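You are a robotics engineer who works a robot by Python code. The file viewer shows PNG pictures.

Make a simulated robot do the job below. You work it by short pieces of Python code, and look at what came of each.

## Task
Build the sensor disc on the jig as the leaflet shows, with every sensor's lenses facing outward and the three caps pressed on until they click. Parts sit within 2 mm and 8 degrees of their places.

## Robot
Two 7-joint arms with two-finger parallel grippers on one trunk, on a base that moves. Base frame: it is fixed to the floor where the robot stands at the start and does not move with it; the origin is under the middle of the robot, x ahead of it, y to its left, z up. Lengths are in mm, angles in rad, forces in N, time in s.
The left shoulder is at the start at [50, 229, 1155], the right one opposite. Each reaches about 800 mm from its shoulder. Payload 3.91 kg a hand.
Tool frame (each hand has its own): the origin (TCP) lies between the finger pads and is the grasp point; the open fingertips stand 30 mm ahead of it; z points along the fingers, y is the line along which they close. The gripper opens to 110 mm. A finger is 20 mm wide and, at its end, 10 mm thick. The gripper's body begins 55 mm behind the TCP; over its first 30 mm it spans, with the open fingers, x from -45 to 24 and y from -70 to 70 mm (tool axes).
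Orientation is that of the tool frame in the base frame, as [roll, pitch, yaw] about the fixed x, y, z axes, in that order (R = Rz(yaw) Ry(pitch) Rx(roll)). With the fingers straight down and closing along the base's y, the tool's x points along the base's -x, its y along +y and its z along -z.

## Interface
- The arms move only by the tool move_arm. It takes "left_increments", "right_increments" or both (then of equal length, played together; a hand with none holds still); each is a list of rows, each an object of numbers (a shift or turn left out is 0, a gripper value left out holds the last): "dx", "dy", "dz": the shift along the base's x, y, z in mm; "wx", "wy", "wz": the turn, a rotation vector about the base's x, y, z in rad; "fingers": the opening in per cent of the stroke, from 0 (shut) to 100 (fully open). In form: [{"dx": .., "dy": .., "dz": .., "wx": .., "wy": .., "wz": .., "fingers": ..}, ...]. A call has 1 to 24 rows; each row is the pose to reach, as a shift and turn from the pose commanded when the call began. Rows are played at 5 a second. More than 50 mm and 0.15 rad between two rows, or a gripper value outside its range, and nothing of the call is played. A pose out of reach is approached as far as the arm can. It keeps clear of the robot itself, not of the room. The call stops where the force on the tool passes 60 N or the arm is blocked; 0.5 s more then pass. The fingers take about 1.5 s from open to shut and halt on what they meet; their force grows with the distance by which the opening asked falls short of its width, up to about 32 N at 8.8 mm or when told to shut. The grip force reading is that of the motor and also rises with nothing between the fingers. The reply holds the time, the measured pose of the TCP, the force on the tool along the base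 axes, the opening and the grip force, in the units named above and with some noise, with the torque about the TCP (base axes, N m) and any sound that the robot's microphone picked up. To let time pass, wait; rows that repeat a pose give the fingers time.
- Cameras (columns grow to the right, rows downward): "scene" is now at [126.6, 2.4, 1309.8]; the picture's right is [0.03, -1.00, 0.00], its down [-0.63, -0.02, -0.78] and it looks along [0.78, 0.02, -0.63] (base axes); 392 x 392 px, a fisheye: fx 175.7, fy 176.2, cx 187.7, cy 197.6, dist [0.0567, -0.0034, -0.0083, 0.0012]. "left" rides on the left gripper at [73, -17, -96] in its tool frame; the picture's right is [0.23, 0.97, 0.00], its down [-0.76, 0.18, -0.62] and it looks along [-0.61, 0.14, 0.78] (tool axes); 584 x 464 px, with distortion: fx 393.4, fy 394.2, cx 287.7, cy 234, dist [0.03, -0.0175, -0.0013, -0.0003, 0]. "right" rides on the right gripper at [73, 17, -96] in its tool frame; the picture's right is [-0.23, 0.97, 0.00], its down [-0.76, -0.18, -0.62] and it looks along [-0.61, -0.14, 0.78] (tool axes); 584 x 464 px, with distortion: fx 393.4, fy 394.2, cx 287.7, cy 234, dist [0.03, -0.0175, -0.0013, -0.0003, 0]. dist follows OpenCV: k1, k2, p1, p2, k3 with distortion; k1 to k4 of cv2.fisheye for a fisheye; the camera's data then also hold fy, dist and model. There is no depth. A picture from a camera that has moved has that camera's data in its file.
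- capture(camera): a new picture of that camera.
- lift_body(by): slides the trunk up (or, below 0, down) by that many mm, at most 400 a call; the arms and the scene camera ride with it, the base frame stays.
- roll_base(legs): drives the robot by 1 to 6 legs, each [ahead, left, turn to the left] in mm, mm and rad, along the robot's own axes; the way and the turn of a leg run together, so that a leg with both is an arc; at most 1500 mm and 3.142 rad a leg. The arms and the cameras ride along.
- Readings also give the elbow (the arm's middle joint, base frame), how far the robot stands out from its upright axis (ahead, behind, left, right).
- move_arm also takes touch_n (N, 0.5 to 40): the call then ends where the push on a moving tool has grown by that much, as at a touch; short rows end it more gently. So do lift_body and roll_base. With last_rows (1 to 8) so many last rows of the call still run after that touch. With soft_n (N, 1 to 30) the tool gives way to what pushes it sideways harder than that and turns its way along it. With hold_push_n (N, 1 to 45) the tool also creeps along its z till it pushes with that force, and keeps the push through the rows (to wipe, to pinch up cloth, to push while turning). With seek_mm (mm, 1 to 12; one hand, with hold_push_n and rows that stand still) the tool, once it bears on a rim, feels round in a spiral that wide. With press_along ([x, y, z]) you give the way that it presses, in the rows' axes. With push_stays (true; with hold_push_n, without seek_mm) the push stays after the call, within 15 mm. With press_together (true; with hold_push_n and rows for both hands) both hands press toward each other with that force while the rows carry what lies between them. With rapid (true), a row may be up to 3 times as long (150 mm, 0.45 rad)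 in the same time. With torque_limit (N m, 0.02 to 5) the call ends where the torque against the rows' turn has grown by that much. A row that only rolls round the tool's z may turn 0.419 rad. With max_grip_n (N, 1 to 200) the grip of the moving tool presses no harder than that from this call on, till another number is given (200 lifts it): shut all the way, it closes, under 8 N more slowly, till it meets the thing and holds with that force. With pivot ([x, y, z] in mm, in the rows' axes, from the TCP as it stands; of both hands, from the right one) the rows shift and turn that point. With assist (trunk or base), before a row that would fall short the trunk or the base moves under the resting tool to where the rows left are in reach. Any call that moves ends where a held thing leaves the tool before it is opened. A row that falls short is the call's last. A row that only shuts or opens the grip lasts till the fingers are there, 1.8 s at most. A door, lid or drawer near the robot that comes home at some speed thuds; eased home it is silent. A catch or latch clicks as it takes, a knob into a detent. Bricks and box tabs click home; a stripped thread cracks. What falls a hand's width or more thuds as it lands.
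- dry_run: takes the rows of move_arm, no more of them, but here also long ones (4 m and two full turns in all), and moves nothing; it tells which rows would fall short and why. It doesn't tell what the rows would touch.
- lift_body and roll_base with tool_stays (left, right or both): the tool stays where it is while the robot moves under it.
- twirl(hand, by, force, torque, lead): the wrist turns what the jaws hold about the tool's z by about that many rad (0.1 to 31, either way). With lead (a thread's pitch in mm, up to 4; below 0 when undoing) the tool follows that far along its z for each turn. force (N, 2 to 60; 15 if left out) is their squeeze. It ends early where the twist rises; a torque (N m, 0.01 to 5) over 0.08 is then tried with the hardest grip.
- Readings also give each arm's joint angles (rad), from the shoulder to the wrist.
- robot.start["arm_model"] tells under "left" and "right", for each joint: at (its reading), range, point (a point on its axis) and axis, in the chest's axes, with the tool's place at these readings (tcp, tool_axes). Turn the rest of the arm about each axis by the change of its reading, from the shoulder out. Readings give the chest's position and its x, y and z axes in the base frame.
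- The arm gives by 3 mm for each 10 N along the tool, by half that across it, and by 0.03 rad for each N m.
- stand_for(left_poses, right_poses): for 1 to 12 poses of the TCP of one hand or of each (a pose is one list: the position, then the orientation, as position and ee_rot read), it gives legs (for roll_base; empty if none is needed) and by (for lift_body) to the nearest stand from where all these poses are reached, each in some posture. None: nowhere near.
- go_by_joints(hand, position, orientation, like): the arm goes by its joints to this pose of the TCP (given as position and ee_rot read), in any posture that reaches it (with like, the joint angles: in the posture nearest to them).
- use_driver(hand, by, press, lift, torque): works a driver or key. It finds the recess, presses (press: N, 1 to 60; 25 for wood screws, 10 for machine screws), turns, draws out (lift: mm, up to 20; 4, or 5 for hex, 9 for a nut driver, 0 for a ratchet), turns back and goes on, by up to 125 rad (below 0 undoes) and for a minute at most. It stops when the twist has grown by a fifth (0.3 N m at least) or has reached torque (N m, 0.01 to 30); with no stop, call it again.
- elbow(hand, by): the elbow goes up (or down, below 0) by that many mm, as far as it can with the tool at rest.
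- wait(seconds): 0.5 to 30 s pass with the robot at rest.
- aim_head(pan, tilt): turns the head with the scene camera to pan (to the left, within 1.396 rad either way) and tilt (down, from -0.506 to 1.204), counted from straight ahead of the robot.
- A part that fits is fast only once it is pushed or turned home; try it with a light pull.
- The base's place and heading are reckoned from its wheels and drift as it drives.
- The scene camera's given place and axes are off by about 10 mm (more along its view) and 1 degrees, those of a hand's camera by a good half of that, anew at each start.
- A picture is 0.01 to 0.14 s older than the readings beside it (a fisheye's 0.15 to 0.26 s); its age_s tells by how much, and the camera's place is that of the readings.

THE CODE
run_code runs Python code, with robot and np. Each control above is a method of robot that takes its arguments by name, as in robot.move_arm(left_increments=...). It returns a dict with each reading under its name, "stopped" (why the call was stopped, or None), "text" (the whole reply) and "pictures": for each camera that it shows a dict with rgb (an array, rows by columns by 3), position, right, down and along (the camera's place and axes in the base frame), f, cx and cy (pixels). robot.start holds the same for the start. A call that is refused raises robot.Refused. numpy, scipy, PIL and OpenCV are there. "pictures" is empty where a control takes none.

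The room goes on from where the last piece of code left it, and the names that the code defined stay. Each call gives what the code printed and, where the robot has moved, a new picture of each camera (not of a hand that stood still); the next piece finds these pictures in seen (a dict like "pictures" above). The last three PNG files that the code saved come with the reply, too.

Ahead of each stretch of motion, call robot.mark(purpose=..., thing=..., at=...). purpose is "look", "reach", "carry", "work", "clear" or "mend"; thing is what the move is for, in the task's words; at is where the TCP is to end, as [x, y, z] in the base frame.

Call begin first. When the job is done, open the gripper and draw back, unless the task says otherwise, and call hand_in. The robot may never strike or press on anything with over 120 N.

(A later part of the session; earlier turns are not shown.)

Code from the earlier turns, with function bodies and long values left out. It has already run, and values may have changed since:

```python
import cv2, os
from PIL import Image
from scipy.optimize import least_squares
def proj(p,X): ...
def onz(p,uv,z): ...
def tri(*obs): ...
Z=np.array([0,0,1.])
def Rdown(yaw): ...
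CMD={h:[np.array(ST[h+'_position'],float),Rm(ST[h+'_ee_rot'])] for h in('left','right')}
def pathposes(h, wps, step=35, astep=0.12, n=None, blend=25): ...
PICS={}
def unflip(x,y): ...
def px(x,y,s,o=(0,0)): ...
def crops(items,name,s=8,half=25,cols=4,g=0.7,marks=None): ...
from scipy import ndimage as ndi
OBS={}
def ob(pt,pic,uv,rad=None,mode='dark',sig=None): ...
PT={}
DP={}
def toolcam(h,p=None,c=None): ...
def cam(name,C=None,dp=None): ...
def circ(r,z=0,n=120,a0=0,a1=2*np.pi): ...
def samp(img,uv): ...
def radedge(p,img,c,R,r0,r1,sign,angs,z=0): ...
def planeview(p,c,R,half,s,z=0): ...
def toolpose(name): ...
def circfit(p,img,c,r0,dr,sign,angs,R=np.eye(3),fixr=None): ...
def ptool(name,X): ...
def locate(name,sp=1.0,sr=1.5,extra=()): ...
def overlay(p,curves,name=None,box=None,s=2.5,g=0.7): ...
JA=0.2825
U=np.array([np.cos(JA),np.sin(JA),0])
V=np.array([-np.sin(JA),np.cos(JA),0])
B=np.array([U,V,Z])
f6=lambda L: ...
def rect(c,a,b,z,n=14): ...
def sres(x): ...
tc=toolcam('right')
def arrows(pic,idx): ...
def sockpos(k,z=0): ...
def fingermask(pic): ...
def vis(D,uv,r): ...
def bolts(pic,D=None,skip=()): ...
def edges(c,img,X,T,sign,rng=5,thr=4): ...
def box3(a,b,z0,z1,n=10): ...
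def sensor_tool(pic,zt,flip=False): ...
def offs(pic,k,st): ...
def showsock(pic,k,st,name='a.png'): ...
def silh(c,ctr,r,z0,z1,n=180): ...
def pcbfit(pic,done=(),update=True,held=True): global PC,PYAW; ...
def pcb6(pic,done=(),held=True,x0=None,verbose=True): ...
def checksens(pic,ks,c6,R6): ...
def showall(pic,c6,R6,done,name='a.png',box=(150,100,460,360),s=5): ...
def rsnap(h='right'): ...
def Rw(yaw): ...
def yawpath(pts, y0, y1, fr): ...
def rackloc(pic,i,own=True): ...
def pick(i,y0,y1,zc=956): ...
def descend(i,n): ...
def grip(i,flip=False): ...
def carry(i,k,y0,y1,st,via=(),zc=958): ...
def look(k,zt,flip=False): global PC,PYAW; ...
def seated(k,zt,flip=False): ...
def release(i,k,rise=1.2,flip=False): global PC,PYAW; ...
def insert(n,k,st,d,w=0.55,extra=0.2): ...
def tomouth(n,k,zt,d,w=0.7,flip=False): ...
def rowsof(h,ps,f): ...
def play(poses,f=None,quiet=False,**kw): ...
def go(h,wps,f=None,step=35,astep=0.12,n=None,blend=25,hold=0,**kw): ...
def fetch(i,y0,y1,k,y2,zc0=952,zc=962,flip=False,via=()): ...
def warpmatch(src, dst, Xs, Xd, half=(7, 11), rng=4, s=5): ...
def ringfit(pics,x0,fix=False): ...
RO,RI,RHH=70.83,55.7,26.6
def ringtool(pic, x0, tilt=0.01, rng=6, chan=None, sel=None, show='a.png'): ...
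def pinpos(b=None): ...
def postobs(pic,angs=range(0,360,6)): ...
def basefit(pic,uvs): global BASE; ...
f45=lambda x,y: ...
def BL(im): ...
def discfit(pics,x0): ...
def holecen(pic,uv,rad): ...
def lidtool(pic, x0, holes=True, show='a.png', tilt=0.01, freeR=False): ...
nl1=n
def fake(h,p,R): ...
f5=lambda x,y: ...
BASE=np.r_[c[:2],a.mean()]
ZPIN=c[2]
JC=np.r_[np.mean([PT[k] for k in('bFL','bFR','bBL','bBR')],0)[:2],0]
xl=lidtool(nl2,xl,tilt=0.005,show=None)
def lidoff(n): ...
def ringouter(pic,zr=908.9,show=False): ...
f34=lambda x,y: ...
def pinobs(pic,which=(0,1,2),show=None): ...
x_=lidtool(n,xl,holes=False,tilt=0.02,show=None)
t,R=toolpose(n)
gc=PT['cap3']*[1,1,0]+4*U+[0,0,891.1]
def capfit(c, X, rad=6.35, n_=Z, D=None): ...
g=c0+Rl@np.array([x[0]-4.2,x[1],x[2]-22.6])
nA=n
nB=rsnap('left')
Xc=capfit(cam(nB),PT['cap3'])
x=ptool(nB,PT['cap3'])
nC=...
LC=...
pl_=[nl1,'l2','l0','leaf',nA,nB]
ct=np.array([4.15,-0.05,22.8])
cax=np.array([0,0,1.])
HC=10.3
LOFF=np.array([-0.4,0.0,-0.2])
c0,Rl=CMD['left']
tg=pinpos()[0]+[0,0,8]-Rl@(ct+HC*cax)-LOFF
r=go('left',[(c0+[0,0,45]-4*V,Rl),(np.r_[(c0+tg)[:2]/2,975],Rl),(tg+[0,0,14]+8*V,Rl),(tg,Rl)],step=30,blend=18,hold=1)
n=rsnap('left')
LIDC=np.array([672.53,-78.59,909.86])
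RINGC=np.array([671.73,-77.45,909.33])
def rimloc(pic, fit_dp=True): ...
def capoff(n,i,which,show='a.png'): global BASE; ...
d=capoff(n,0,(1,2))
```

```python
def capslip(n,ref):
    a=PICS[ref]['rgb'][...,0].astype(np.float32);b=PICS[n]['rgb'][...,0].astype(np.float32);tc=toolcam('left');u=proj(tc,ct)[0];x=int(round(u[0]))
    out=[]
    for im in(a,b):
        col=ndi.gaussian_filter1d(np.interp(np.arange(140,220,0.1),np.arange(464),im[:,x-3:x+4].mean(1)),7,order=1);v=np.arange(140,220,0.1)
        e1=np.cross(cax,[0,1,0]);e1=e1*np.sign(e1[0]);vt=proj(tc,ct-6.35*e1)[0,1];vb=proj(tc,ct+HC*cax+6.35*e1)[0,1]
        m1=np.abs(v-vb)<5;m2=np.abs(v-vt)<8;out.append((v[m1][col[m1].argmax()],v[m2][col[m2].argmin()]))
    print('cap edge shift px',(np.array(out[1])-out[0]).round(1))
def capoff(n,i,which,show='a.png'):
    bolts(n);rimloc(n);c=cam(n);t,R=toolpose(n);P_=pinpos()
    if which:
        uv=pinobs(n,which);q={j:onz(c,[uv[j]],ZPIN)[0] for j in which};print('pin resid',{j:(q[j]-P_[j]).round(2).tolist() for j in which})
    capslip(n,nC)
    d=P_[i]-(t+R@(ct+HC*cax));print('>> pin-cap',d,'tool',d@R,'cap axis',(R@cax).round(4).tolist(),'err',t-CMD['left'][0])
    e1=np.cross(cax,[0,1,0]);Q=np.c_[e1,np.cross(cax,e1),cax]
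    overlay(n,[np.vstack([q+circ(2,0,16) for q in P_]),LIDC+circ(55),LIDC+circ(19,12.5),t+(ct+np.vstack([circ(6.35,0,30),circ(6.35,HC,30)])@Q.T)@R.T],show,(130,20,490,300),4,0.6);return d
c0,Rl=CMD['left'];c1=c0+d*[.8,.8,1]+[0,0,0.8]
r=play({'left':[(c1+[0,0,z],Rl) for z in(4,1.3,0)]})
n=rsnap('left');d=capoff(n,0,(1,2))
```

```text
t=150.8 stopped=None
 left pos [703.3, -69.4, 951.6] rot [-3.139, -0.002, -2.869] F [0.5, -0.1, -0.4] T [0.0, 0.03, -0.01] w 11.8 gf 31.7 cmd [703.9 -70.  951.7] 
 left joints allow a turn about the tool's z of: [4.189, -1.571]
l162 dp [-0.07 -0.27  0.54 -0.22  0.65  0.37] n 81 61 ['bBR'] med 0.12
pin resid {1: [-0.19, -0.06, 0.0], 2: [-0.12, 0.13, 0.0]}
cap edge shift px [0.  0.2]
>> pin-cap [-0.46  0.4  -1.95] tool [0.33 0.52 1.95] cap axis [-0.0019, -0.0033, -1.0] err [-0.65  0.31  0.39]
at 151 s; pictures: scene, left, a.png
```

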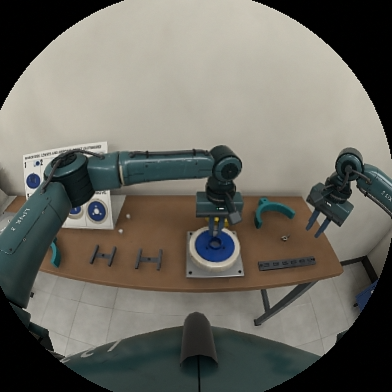

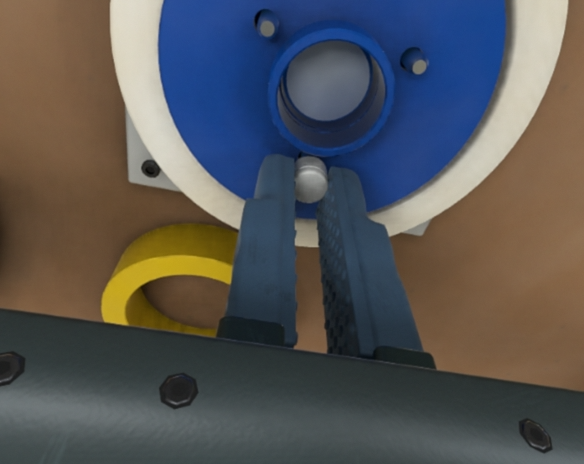

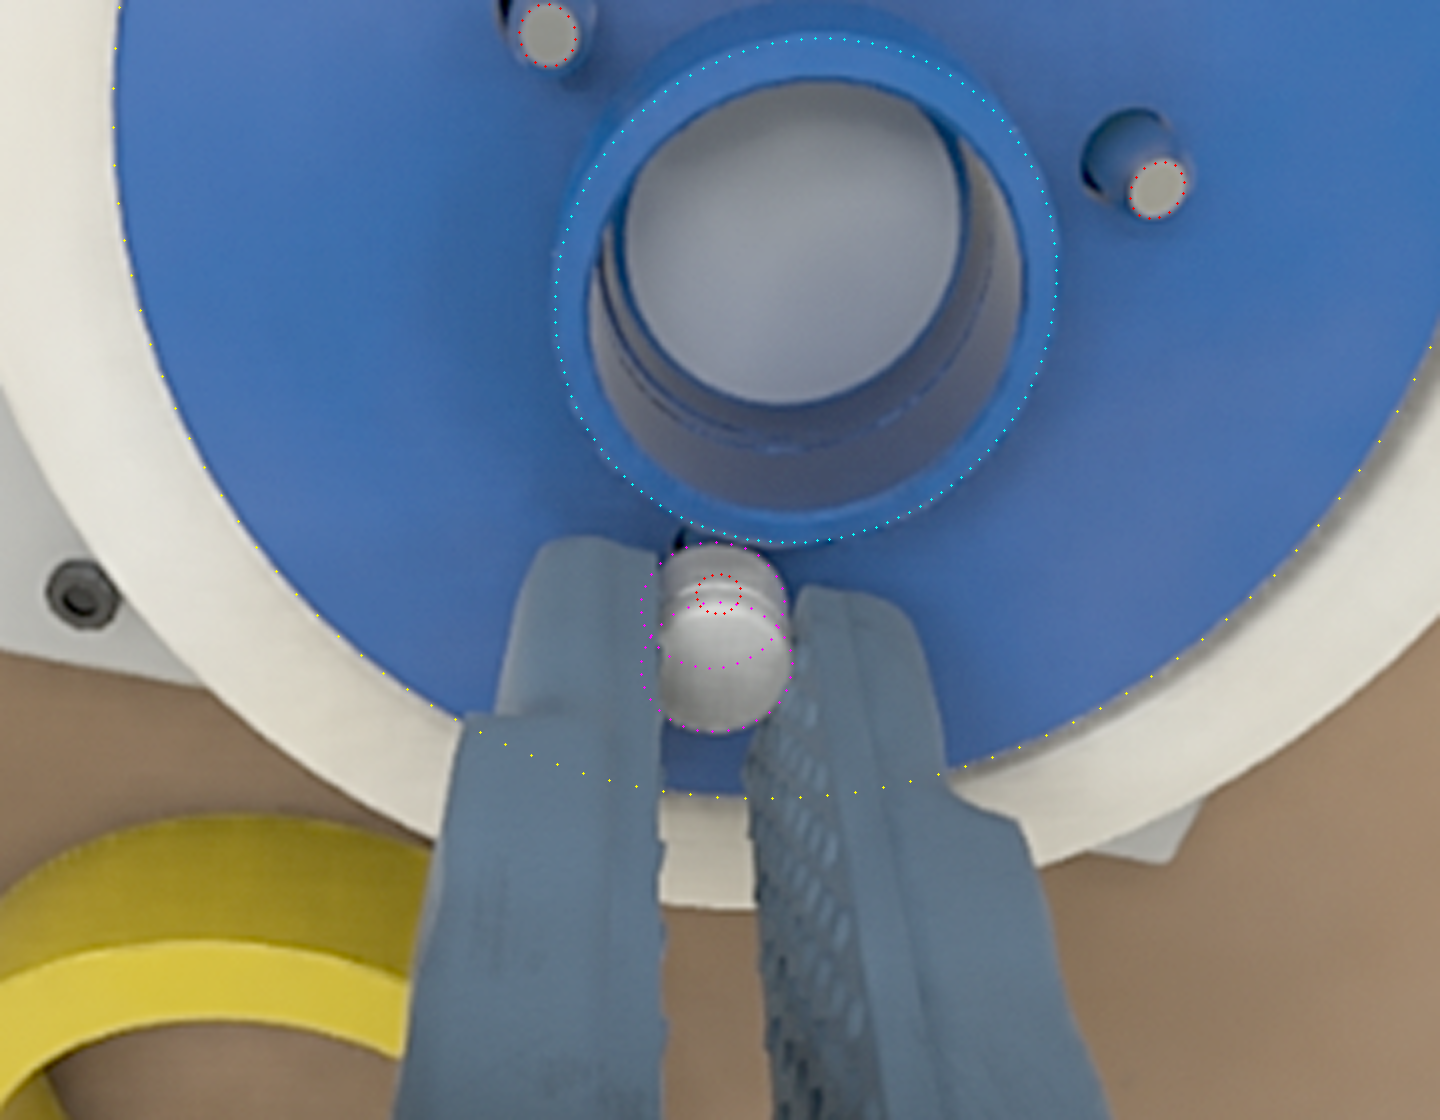

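```python
c0,Rl=CMD['left'];c1=c0+d*[.7,.7,1]
r=play({'left':[(c1-[0,0,z],Rl) for z in(-1,0.3,1.8,3.3,4.8,6.3,7.8)]},touch_n=12)
n=rsnap('left');d=capoff(n,0,(1,2))
```

```text
t=152.4 stopped=None
 left pos [704.9, -69.6, 944.8] rot [-3.137, -0.002, -2.867] F [-1.2, 0.5, 7.1] T [0.02, 0.02, 0.02] w 11.8 gf 32.0 cmd [703.6 -69.7 942. ] 
 left joints allow a turn about the tool's z of: [4.189, -1.571]
l163 dp [-2.22  0.27  0.39  0.37  1.17 -0.15] n 80 64 ['bBR'] med 0.12
pin resid {1: [-0.19, -0.06, 0.0], 2: [0.06, 0.06, 0.0]}
cap edge shift px [4.5 0.2]
>> pin-cap [0.08 0.11 5.  ] tool [-0.09  0.06 -5.  ] cap axis [-0.0019, -0.0046, -1.0] err [-0.88  0.37  3.19]
at 152 s; pictures: scene, left, a.png
```

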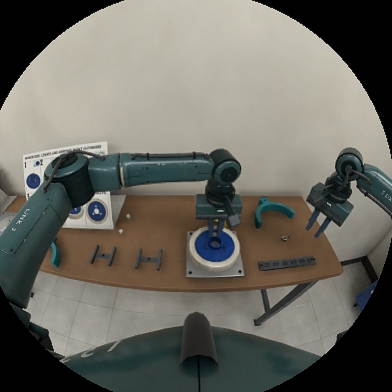

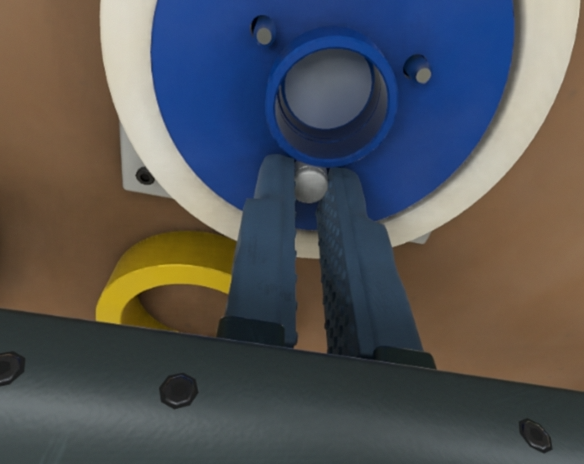

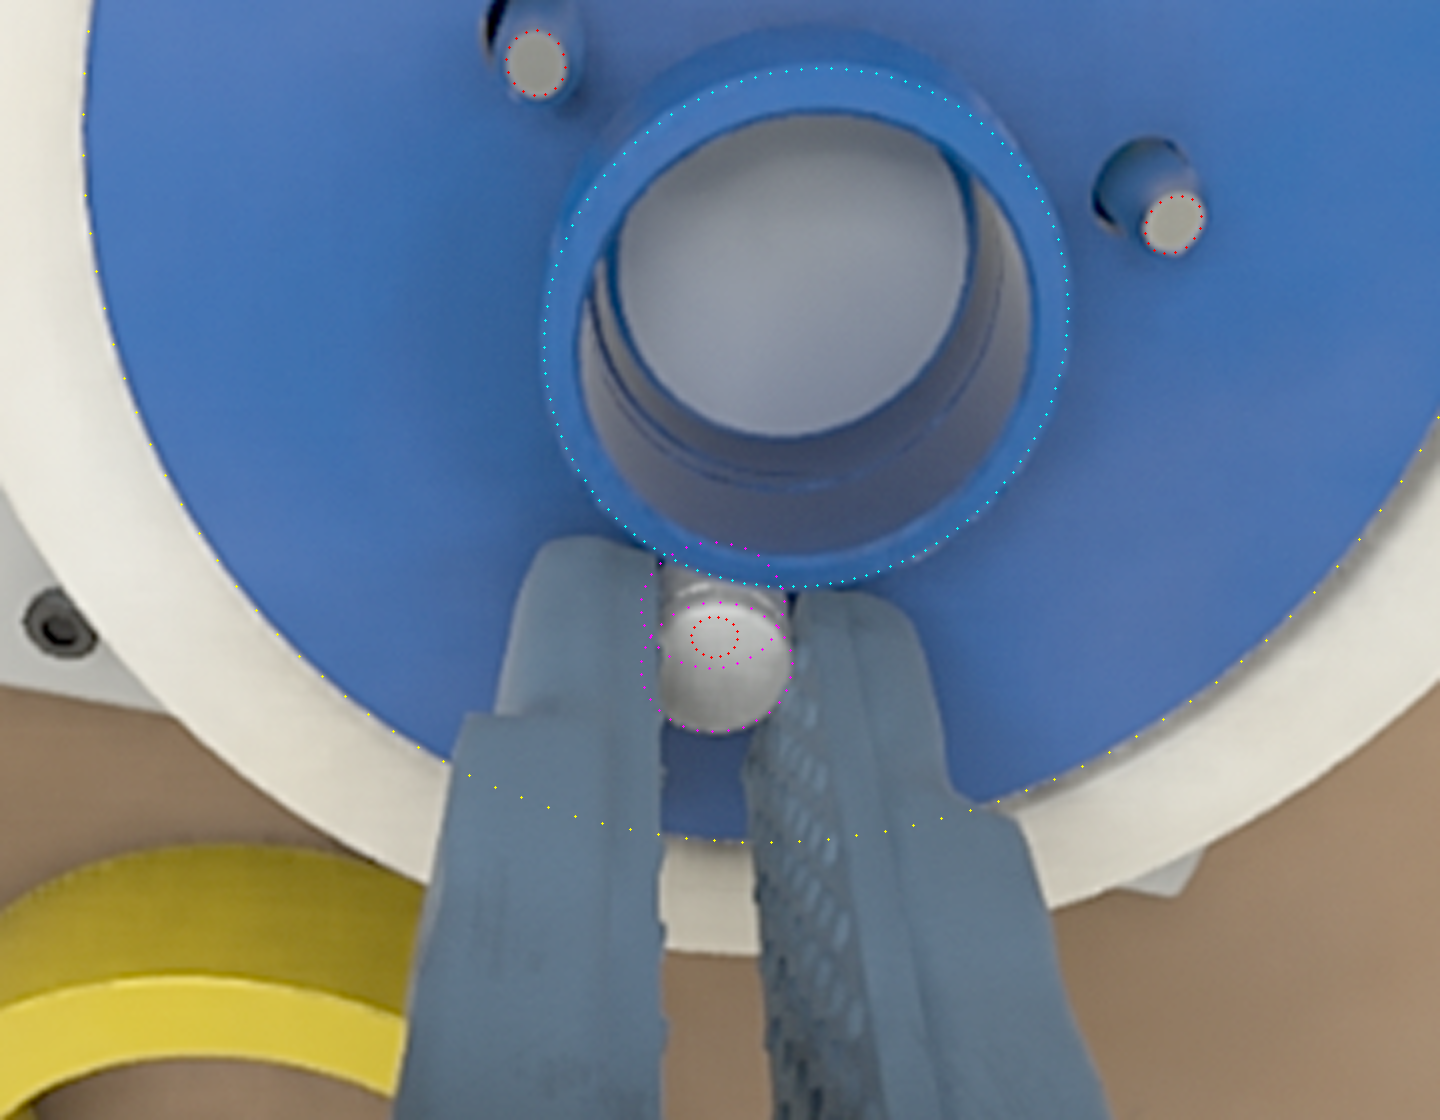

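```python
c0,Rl=CMD['left']
r=play({'left':[(c0-[0,0,z],Rl) for z in(1.5,3,4.5,6)]});print(r['text'][-300:])
n=rsnap('left');d=capoff(n,0,(1,2))
```

```text
t=153.4 stopped=None
 left pos [702.6, -70.2, 944.5] rot [-3.14, -0.002, -2.867] F [-5.2, 2.8, 16.9] T [0.04, 0.23, -0.01] w 11.8 gf 31.9 cmd [703.6 -69.7 936. ] 
 left joints allow a turn about the tool's z of: [4.189, -1.571] | heard: snap
k travel left (down, up): [-374.0, 129.0]
robot x, y, heading: [260.8, -137.2, 0.286]
stands out: [489.0, 295.0, 295.0, 583.0]
chest position: [258.2, -136.1, 1155.2]
chest axes: [[0.9592, 0.2828, 0.0015], [-0.2828, 0.9592, -0.0006], [-0.0016, 0.0001, 1.0]]
head pan, tilt: [0.024, 0.682]
heard: snap
l164 dp [-0.37  0.57 -0.39  0.06  0.79 -0.17] n 83 64 ['bBR'] med 0.12
pin resid {1: [-0.12, -0.06, 0.0], 2: [-0.06, 0.0, 0.0]}
cap edge shift px [-2.6  0.3]
>> pin-cap [0.55 0.32 6.08] tool [-0.6   0.15 -6.08] cap axis [-0.0023, -0.002, -1.0] err [-1.33  0.07  8.11]
at 153 s; pictures: scene, a.png
```

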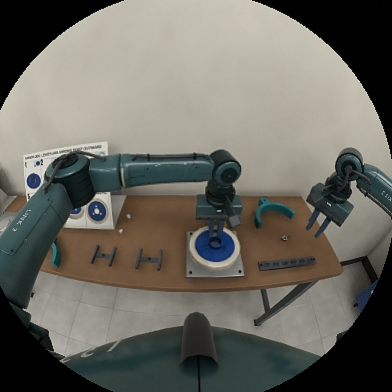

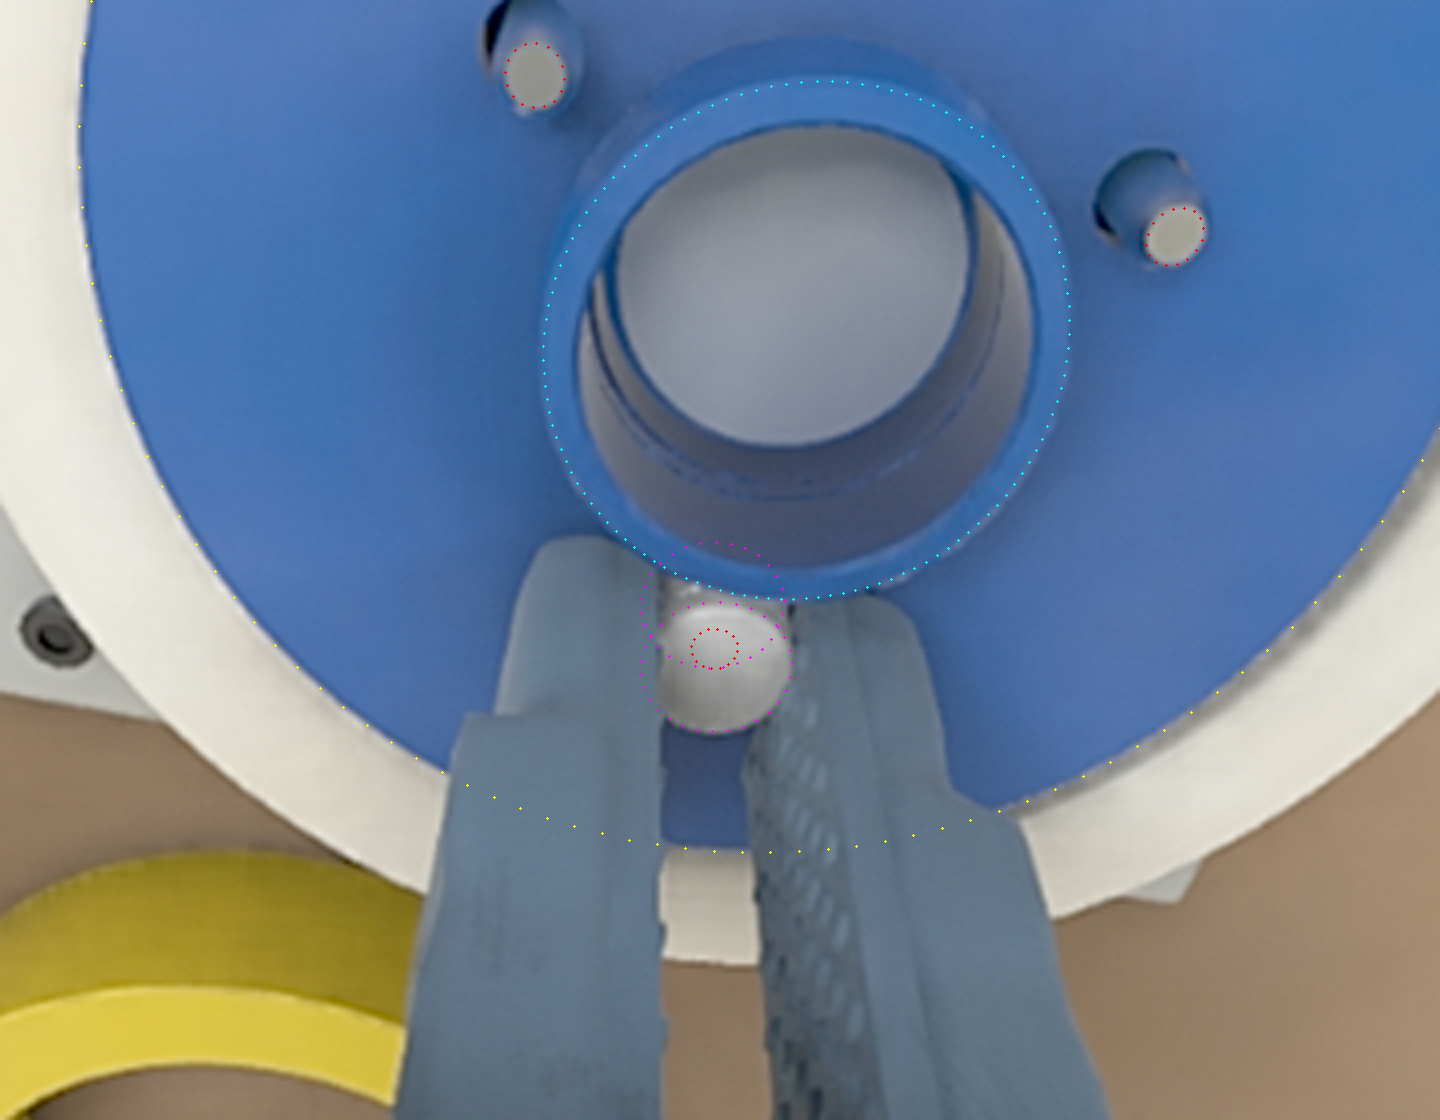

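```python
zs=toolpose(n)[0][2];c0,Rl=CMD['left'];c1=np.r_[c0[:2]+[-0.2,0.1],zs+1.6]
robot.mark(purpose='work',thing='cap 1',at=c1.round(1).tolist())
r=play({'left':[(np.r_[c1[:2],z],Rl) for z in(zs-4,zs-0.5,c1[2],c1[2],c1[2])]})
n=rsnap('left');d=capoff(n,0,(1,2));print(OBS.get(('bBR',n)),OBS.get(('bBR','l164')))
```

```text
t=154.5 stopped=None
 left pos [702.5, -70.0, 944.6] rot [-3.139, -0.002, -2.867] F [-0.7, 0.0, -1.9] T [0.02, -0.05, -0.01] w 11.8 gf 32.3 cmd [703.4 -69.6 945.7] 
 left_mean force: [-0.6, -0.38, -2.29] | right_mean force: [-0.34, 0.37, 0.04] | left joints allow a turn about the tool's z of: [4.189, -1.571]
l165 dp [-0.35  0.49 -0.45 -0.22  0.69  0.18] n 82 65 ['bBR'] med 0.12
pin resid {1: [-0.25, -0.12, 0.0], 2: [0.0, 0.0, 0.0]}
cap edge shift px [-5.3  0.3]
>> pin-cap [0.62 0.24 6.04] tool [-0.64  0.05 -6.05] cap axis [-0.0019, -0.0033, -1.0] err [-1.21  0.09 -1.57]
(array([142.98, 177.94]), 0.3) (array([143.26, 178.31]), 0.3)
at 155 s; pictures: scene, a.png
```

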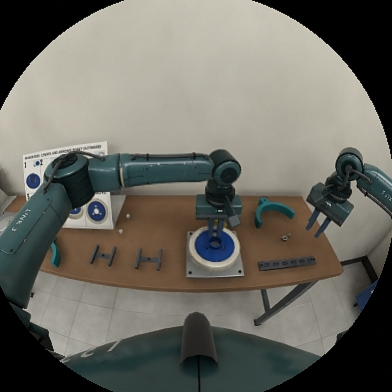

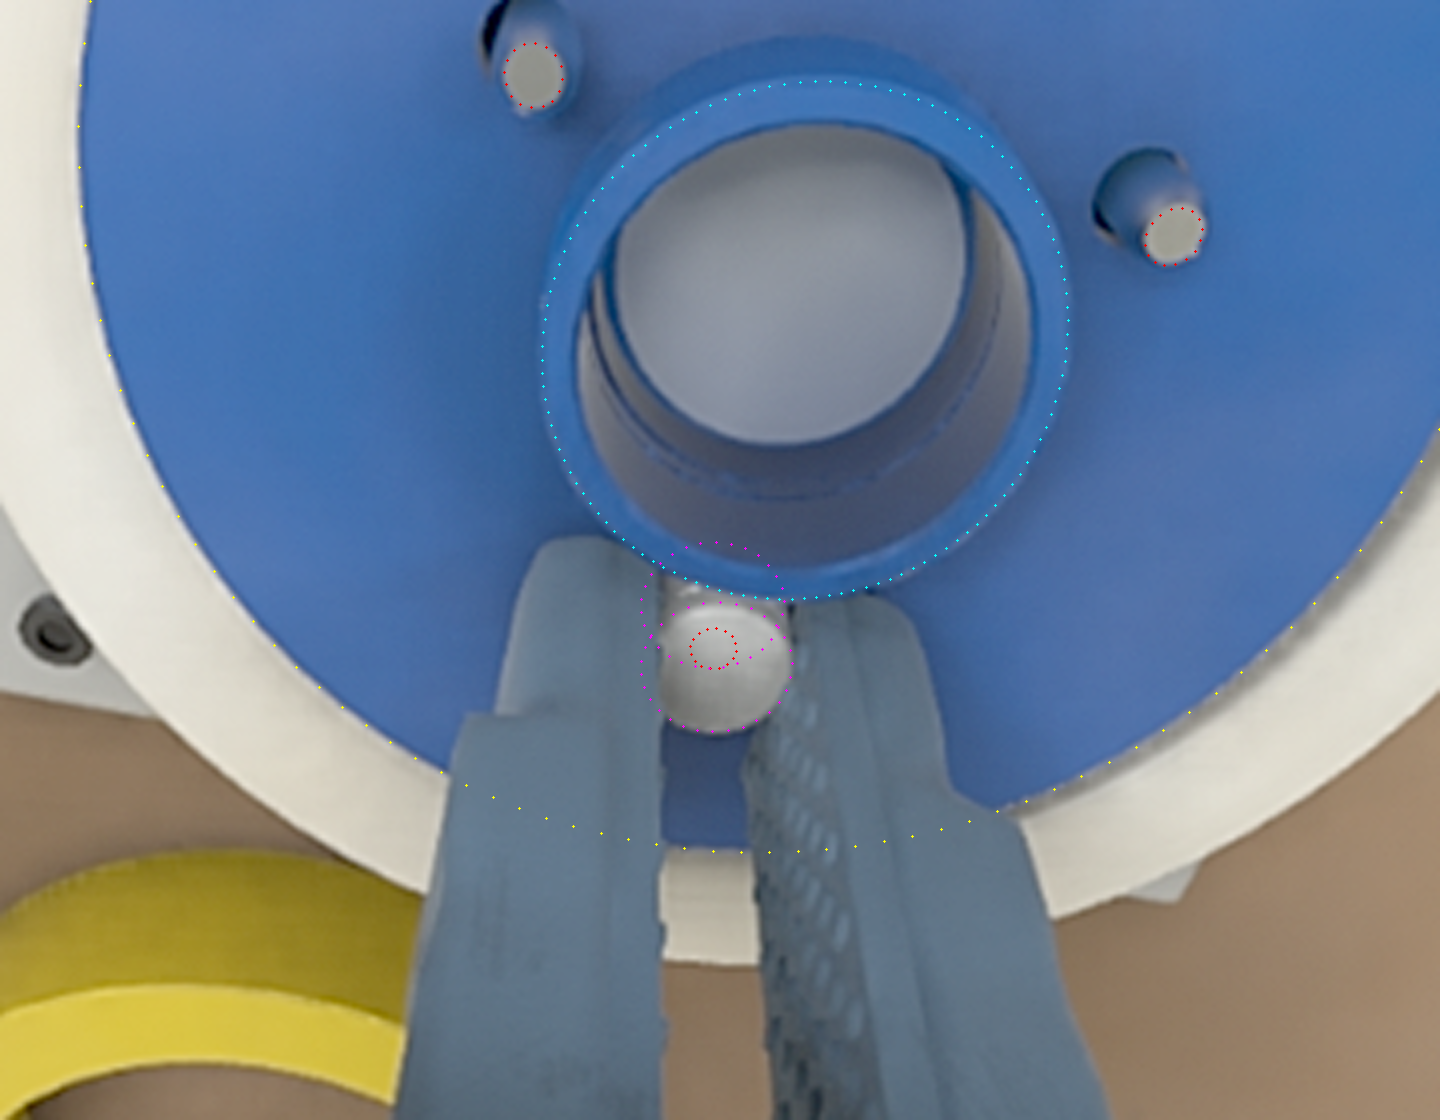

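```python
import inspect
p=robot.capture(camera='scene')['pictures']['scene'];Image.fromarray(cv2.resize(p['rgb'],None,fx=2.5,fy=2.5,interpolation=cv2.INTER_CUBIC)).save('a.png')
p=robot.capture(camera='left')['pictures']['left'];Image.fromarray(cv2.resize(p['rgb'],None,fx=1.6,fy=1.6,interpolation=cv2.INTER_CUBIC)).save('b.png')
print(list(PICS.keys())[-12:], nC)
```

```text
['l154', 'l155', 'l156', 'l157', 'l158', 'l159', 'l160', 'l161', 'l162', 'l163', 'l164', 'l165'] l160
at 155 s; pictures: a.png, b.png
```

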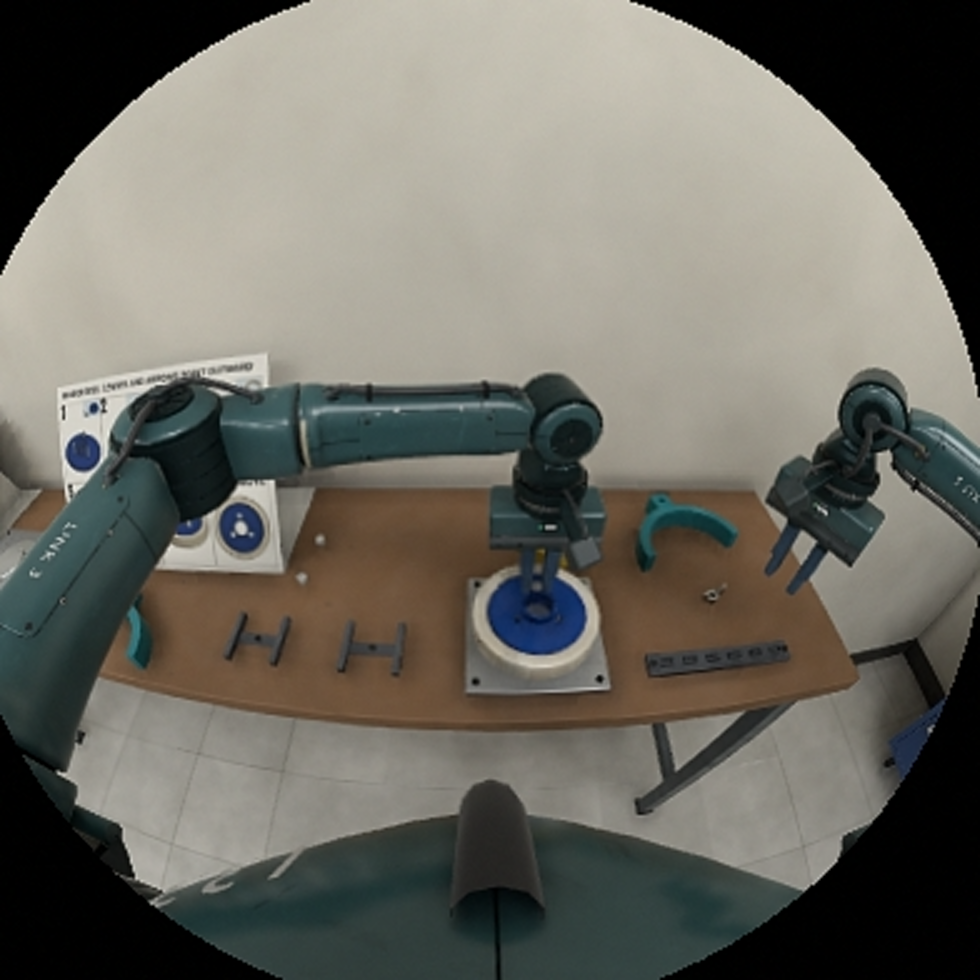

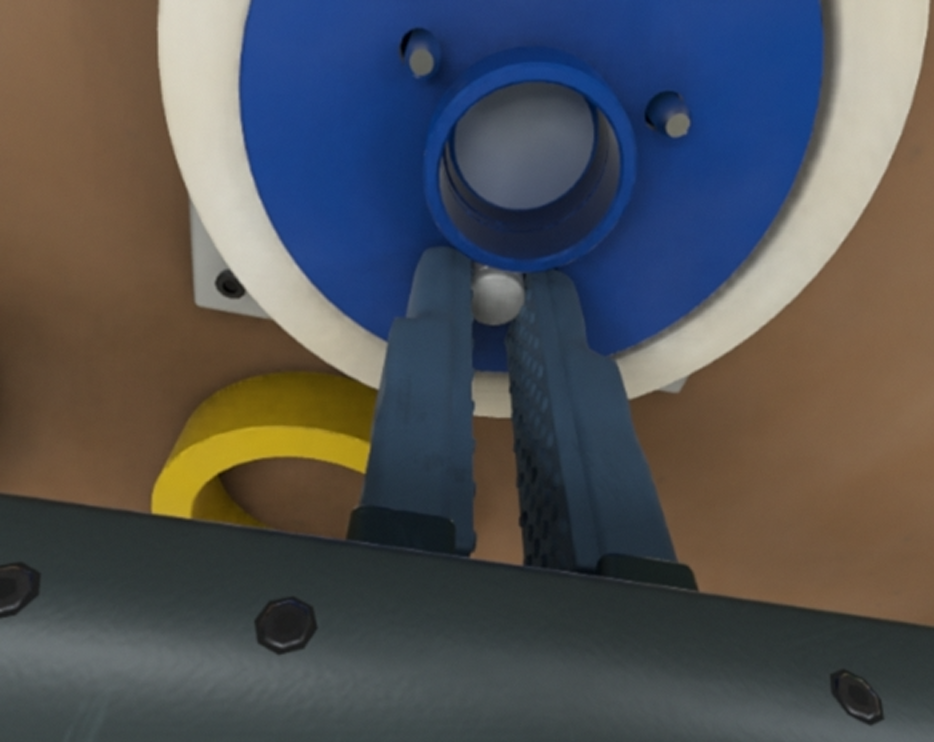

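```python
R=CMD['left'][1];p0=CMD['left'][0].copy()
robot.mark(purpose='clear',thing='cap 1',at=[float(p0[0]),float(p0[1]),975.0])
r=play({'left':[(p0-[0,0,1.2],R)]*2},{'left':21})
Xc=PT['cap2'];g2=Xc-R@np.array([-4,0,22.7]);hv=g2+[0,0,16]
print(g2,hv)
robot.mark(purpose='reach',thing='cap 2',at=[float(x) for x in g2])
r=go('left',[(np.r_[p0[:2],978],R),(np.r_[hv[:2]-8*U[:2]-25*V[:2],962],R),(hv,R)],f=21,step=35,blend=22,hold=1)
n=rsnap('left');Xf=capfit(cam(n),PT['cap2']);print(n,Xf-PT['cap2'])
overlay(n,[Xf+circ(6.35,0,30),PT['cap1']+circ(6.35,0,30),np.array([PT['lc']])],'a.png',None,1.8)
```

```text
t=155.1 stopped=None
 left pos [702.9, -69.1, 944.3] rot [-3.139, -0.002, -2.867] F [-0.5, -0.5, 0.0] T [0.01, 0.02, -0.03] w 23.5 gf 0.0 cmd [703.4 -69.6 944.5] 
 left joints allow a turn about the tool's z of: [4.189, -1.571]
[655.12 236.85 891.68] [655.12 236.85 907.68]
t=158.4 stopped=None
 left pos [654.7, 236.9, 909.1] rot [-3.139, -0.002, -2.867] F [0.2, -0.6, 0.2] T [0.01, -0.01, 0.03] w 23.5 gf 0.2 cmd [655.1 236.9 907.7] 
 left joints allow a turn about the tool's z of: [3.665, -2.094]
cap [660.57 238.68 868.98] r 6.51 n 45 med 0.052
l166 [1.6  0.74 0.  ]
at 158 s; pictures: scene, left, a.png
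```

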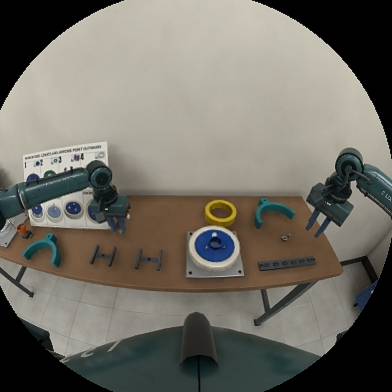

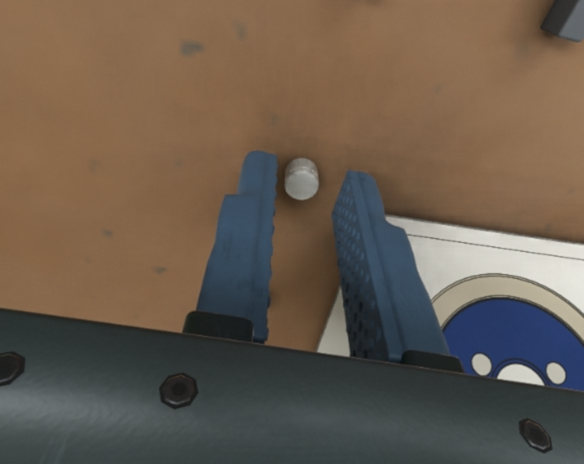

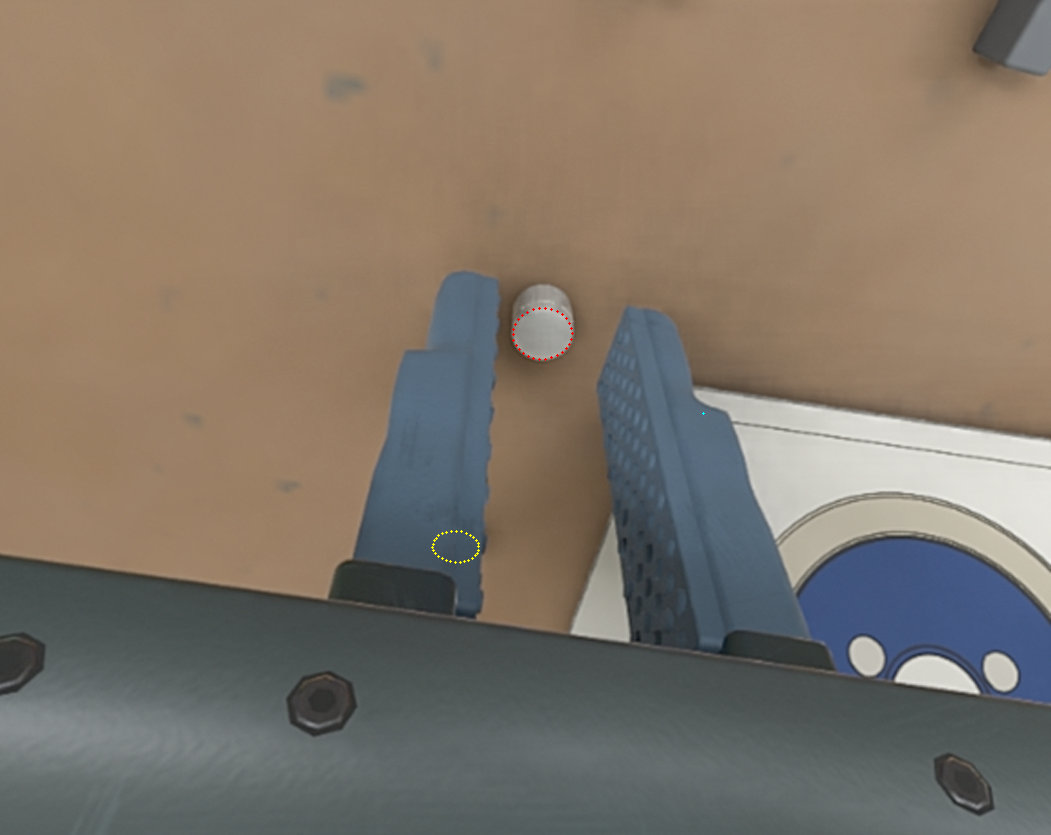

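```python
print(PICS[n]['st']['left_position'], ptool(n,Xf))
for k in range(3):
    m=rsnap('left');X=capfit(cam(m),PT['cap2']);print(PICS[m]['st']['left_position'],ptool(m,X))
```

```text
[654.7, 236.9, 909.1] [-6.22  0.22 40.1 ]
cap [660.57 238.68 868.98] r 6.50 n 45 med 0.053
[654.7, 236.9, 909.1] [-6.21  0.22 40.1 ]
cap [660.58 238.68 868.98] r 6.51 n 45 med 0.056
[654.7, 236.9, 909.1] [-6.22  0.22 40.1 ]
cap [660.57 238.67 868.98] r 6.52 n 45 med 0.066
[654.7, 236.9, 909.1] [-6.21  0.22 40.1 ]
at 158 s; pictures: none, as the robot has not moved
```

```python
ob('cap2',n,proj(cam(n),Xf)[0],sig=.3)
g2=CMD['left'][0]+R@np.array([-1.5,0.1,16.3]);print(g2)
r=go('left',[(g2,R)],step=8,hold=1,touch_n=5)
n=rsnap('left');Xf=capfit(cam(n),PT['cap2']+[1.2,0.6,0],D=fingermask(n));print(n,ptool(n,Xf))
overlay(n,[Xf+circ(6.35,0,30),Xf+circ(6.35,-10.3,30)],'a.png',(230,130,400,260),6)
```

```text
[656.54 237.36 891.38]
t=159.5 stopped=None
 left pos [655.8, 238.0, 890.9] rot [-3.139, -0.002, -2.867] F [-1.0, 0.2, 0.1] T [0.01, 0.0, 0.01] w 23.5 gf 0.1 cmd [656.5 237.4 891.4] 
 left joints allow a turn about the tool's z of: [3.665, -2.094]
cap [659.02 238.88 868.98] r 6.40 n 45 med 0.097
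l170 [-3.38  0.03 21.91]
at 160 s; pictures: scene, left, a.png
```

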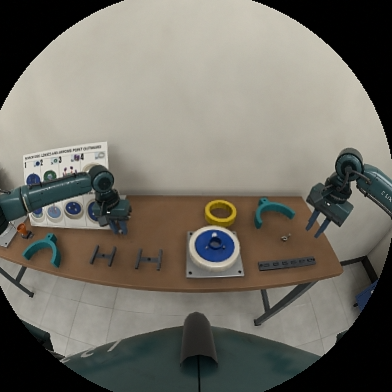

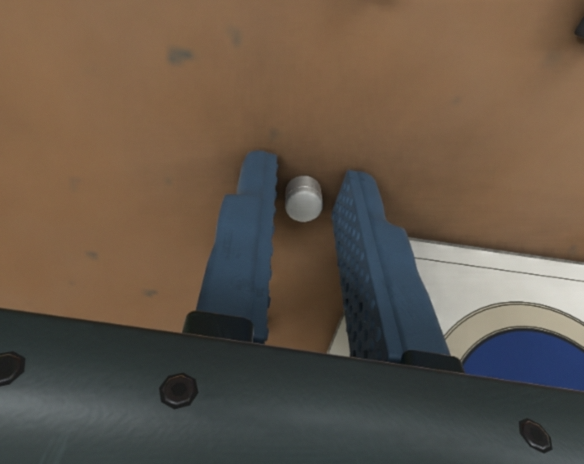

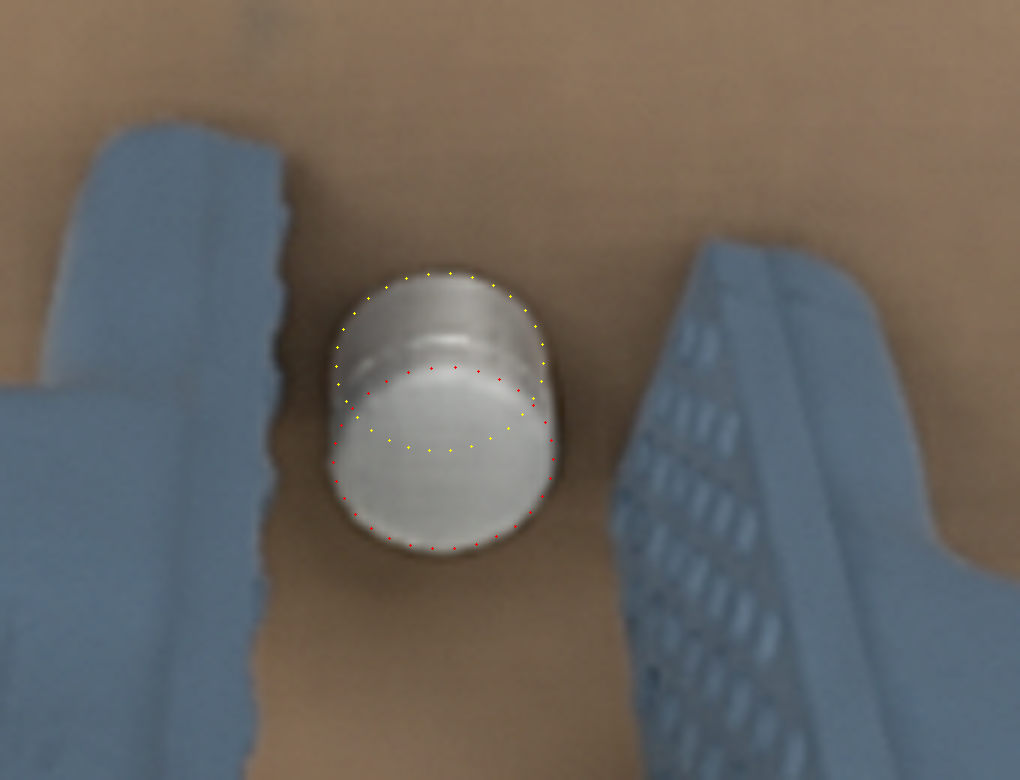

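```python
nO=n;g2=CMD['left'][0].copy()
r=play({'left':[(g2,R)]*2},{'left':0},max_grip_n=200)
nC=rsnap('left')
ct=np.array([-3.7,-0.05,22.4]);cax=np.array([0,0,1.]);tc=toolcam('left',nC)
overlay(tc,[ct+circ(6.4,0,30),ct+circ(6.4,HC,30)],'a.png',(230,130,400,260),6);
```

```text
t=160.5 stopped=None
 left pos [655.8, 238.1, 890.9] rot [-3.139, -0.002, -2.867] F [-0.4, -0.3, 0.7] T [-0.03, 0.02, -0.02] w 11.5 gf 32.0 cmd [656.5 237.4 891.4] 
 left_mean force: [0.02, -0.04, -0.07] | right_mean force: [-0.13, -0.11, 0.14] | left joints allow a turn about the tool's z of: [3.665, -2.094]
Traceback (most recent call last):
  File "code87", line 4, in <module>
    ct=np.array([-3.7,-0.05,22.4]);cax=np.array([0,0,1.]);tc=toolcam('left',nC)
                                                             ~~~~~~~^^^^^^^^^^^
  File "code15", line 18, in toolcam
    def toolcam(h,p=None,c=None): return mkcam(p or L0,*he(h,c))
                                         ~~~~~^^^^^^^^^^^^^^^^^^
  File "code15", line 17, in mkcam
    q=dict(p);q['position']=pos;q['right'],q['down'],q['along']=M.T;return q
ValueError: dictionary update sequence element #0 has length 1; 2 is required
at 161 s; pictures: scene, left
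```

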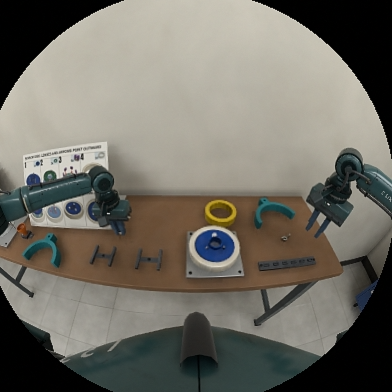

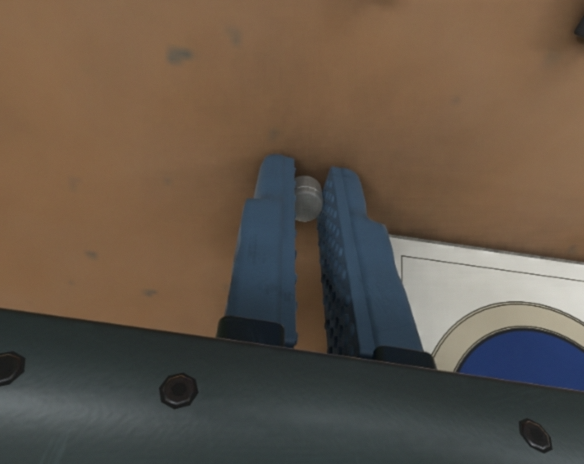

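```python
tc=toolcam('left',PICS[nC])
overlay(tc,[ct+circ(6.4,0,30),ct+circ(6.4,HC,30)],'a.png',(230,130,400,260),6);
R1=Rdown(BASE[2]-np.radians(60));P_=pinpos()
a1=P_[1]+[0,0,8]-R1@(ct+HC*cax)-LOFF;print(a1)
p0=CMD['left'][0].copy()
wps=[(p0+[0,0,45]-6*U-10*V,R),(np.r_[(p0-25*U-70*V)[:2],968],R),(np.r_[a1[:2],978],R1),(a1,R1)]
ps=pathposes('left',wps,35,0.12,None,20);print(len(ps))
for p,Rr in ps: print(((p-JC)@B).round(0),round(np.degrees(np.arctan2(-Rr[1,0],-Rr[0,0])-JA)))
print(robot.dry_run(left_increments=rowsof('left',ps,None))['text'])
```

```text
[650.97 -56.2  958.  ]
17
[-103.  295.  903.] 0
[-103.  289.  924.] 0
[-99. 272. 944.] 0
[-93. 247. 957.] 0
[-86. 223. 967.] -1
[-81. 203. 969.] -7
[-75. 184. 970.] -13
[-69. 164. 971.] -18
[-64. 144. 972.] -24
[-58. 124. 973.] -30
[-52. 104. 974.] -35
[-47.  84. 975.] -41
[-41.  65. 976.] -46
[-36.  45. 977.] -52
[-30.  26. 977.] -58
[-27.  15. 969.] -61
[-27.  15. 958.] -61
every row is in reach
at 161 s; pictures: scene, a.png
```

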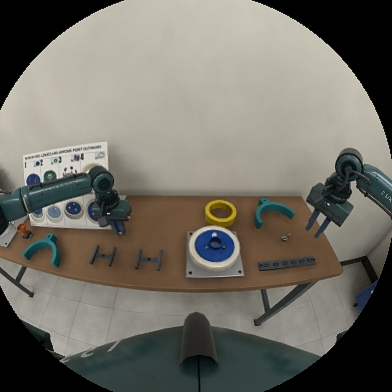

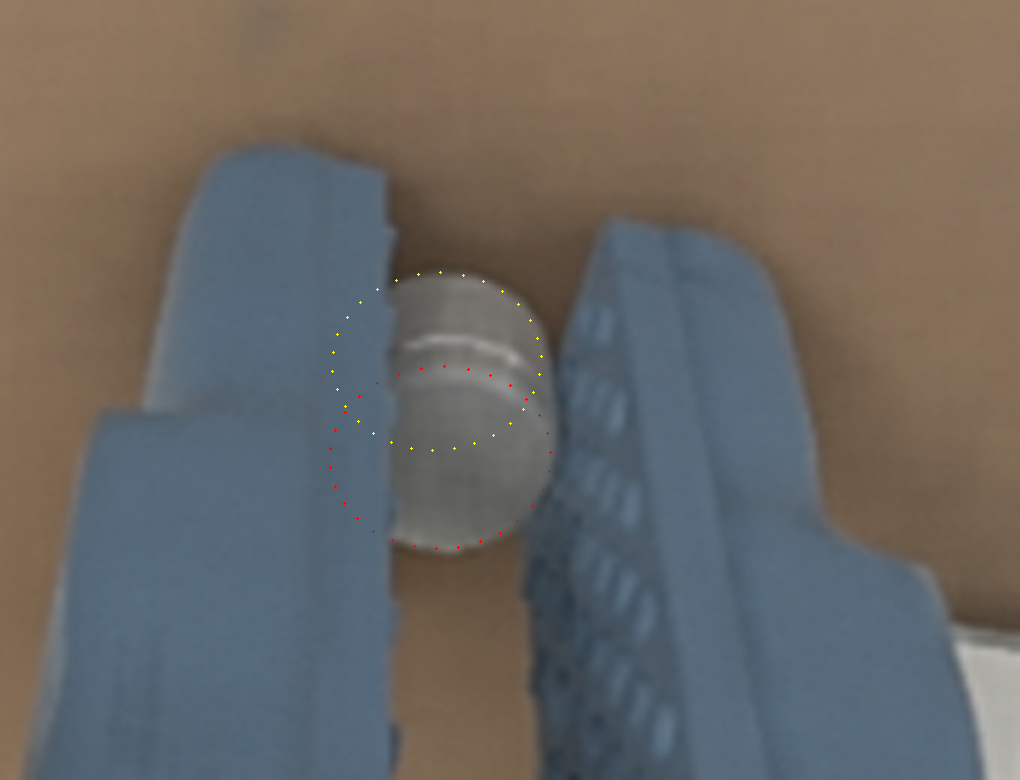

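```python
ct=np.array([-3.75,0.1,22.4])
a1=P_[1]+[0,0,8]-R1@(ct+HC*cax)-LOFF
robot.mark(purpose='carry',thing='cap 2',at=[float(a1[0]),float(a1[1]),float(a1[2]-8)])
wps=[(p0+[0,0,45]-6*U-10*V,R),(np.r_[(p0-25*U-70*V)[:2],968],R),(np.r_[a1[:2],978],R1),(a1,R1)]
r=go('left',wps,step=35,blend=20,hold=1)
n=rsnap('left');d=capoff(n,1,(2,))
```

```text
t=164.3 stopped=None
 left pos [651.7, -56.1, 956.3] rot [-3.138, -0.003, 2.368] F [0.6, 0.8, -0.2] T [0.01, -0.02, -0.01] w 11.5 gf 31.9 cmd [650.8 -56.3 958. ] 
 left joints allow a turn about the tool's z of: [3.316, -2.618]
l172 dp [-1.02 -0.28  0.61 -0.97  0.35 -0.59] n 61 50 ['bFR', 'bBL'] med 0.28
pin resid {2: [0.5, -0.37, 0.0]}
cap edge shift px [-0.4  0. ]
>> pin-cap [-0.09  0.15 -7.1 ] tool [0.15 0.08 7.1 ] cap axis [-0.005, -0.0014, -1.0] err [-0.15 -0.11 -1.09]
at 164 s; pictures: scene, left, a.png
```

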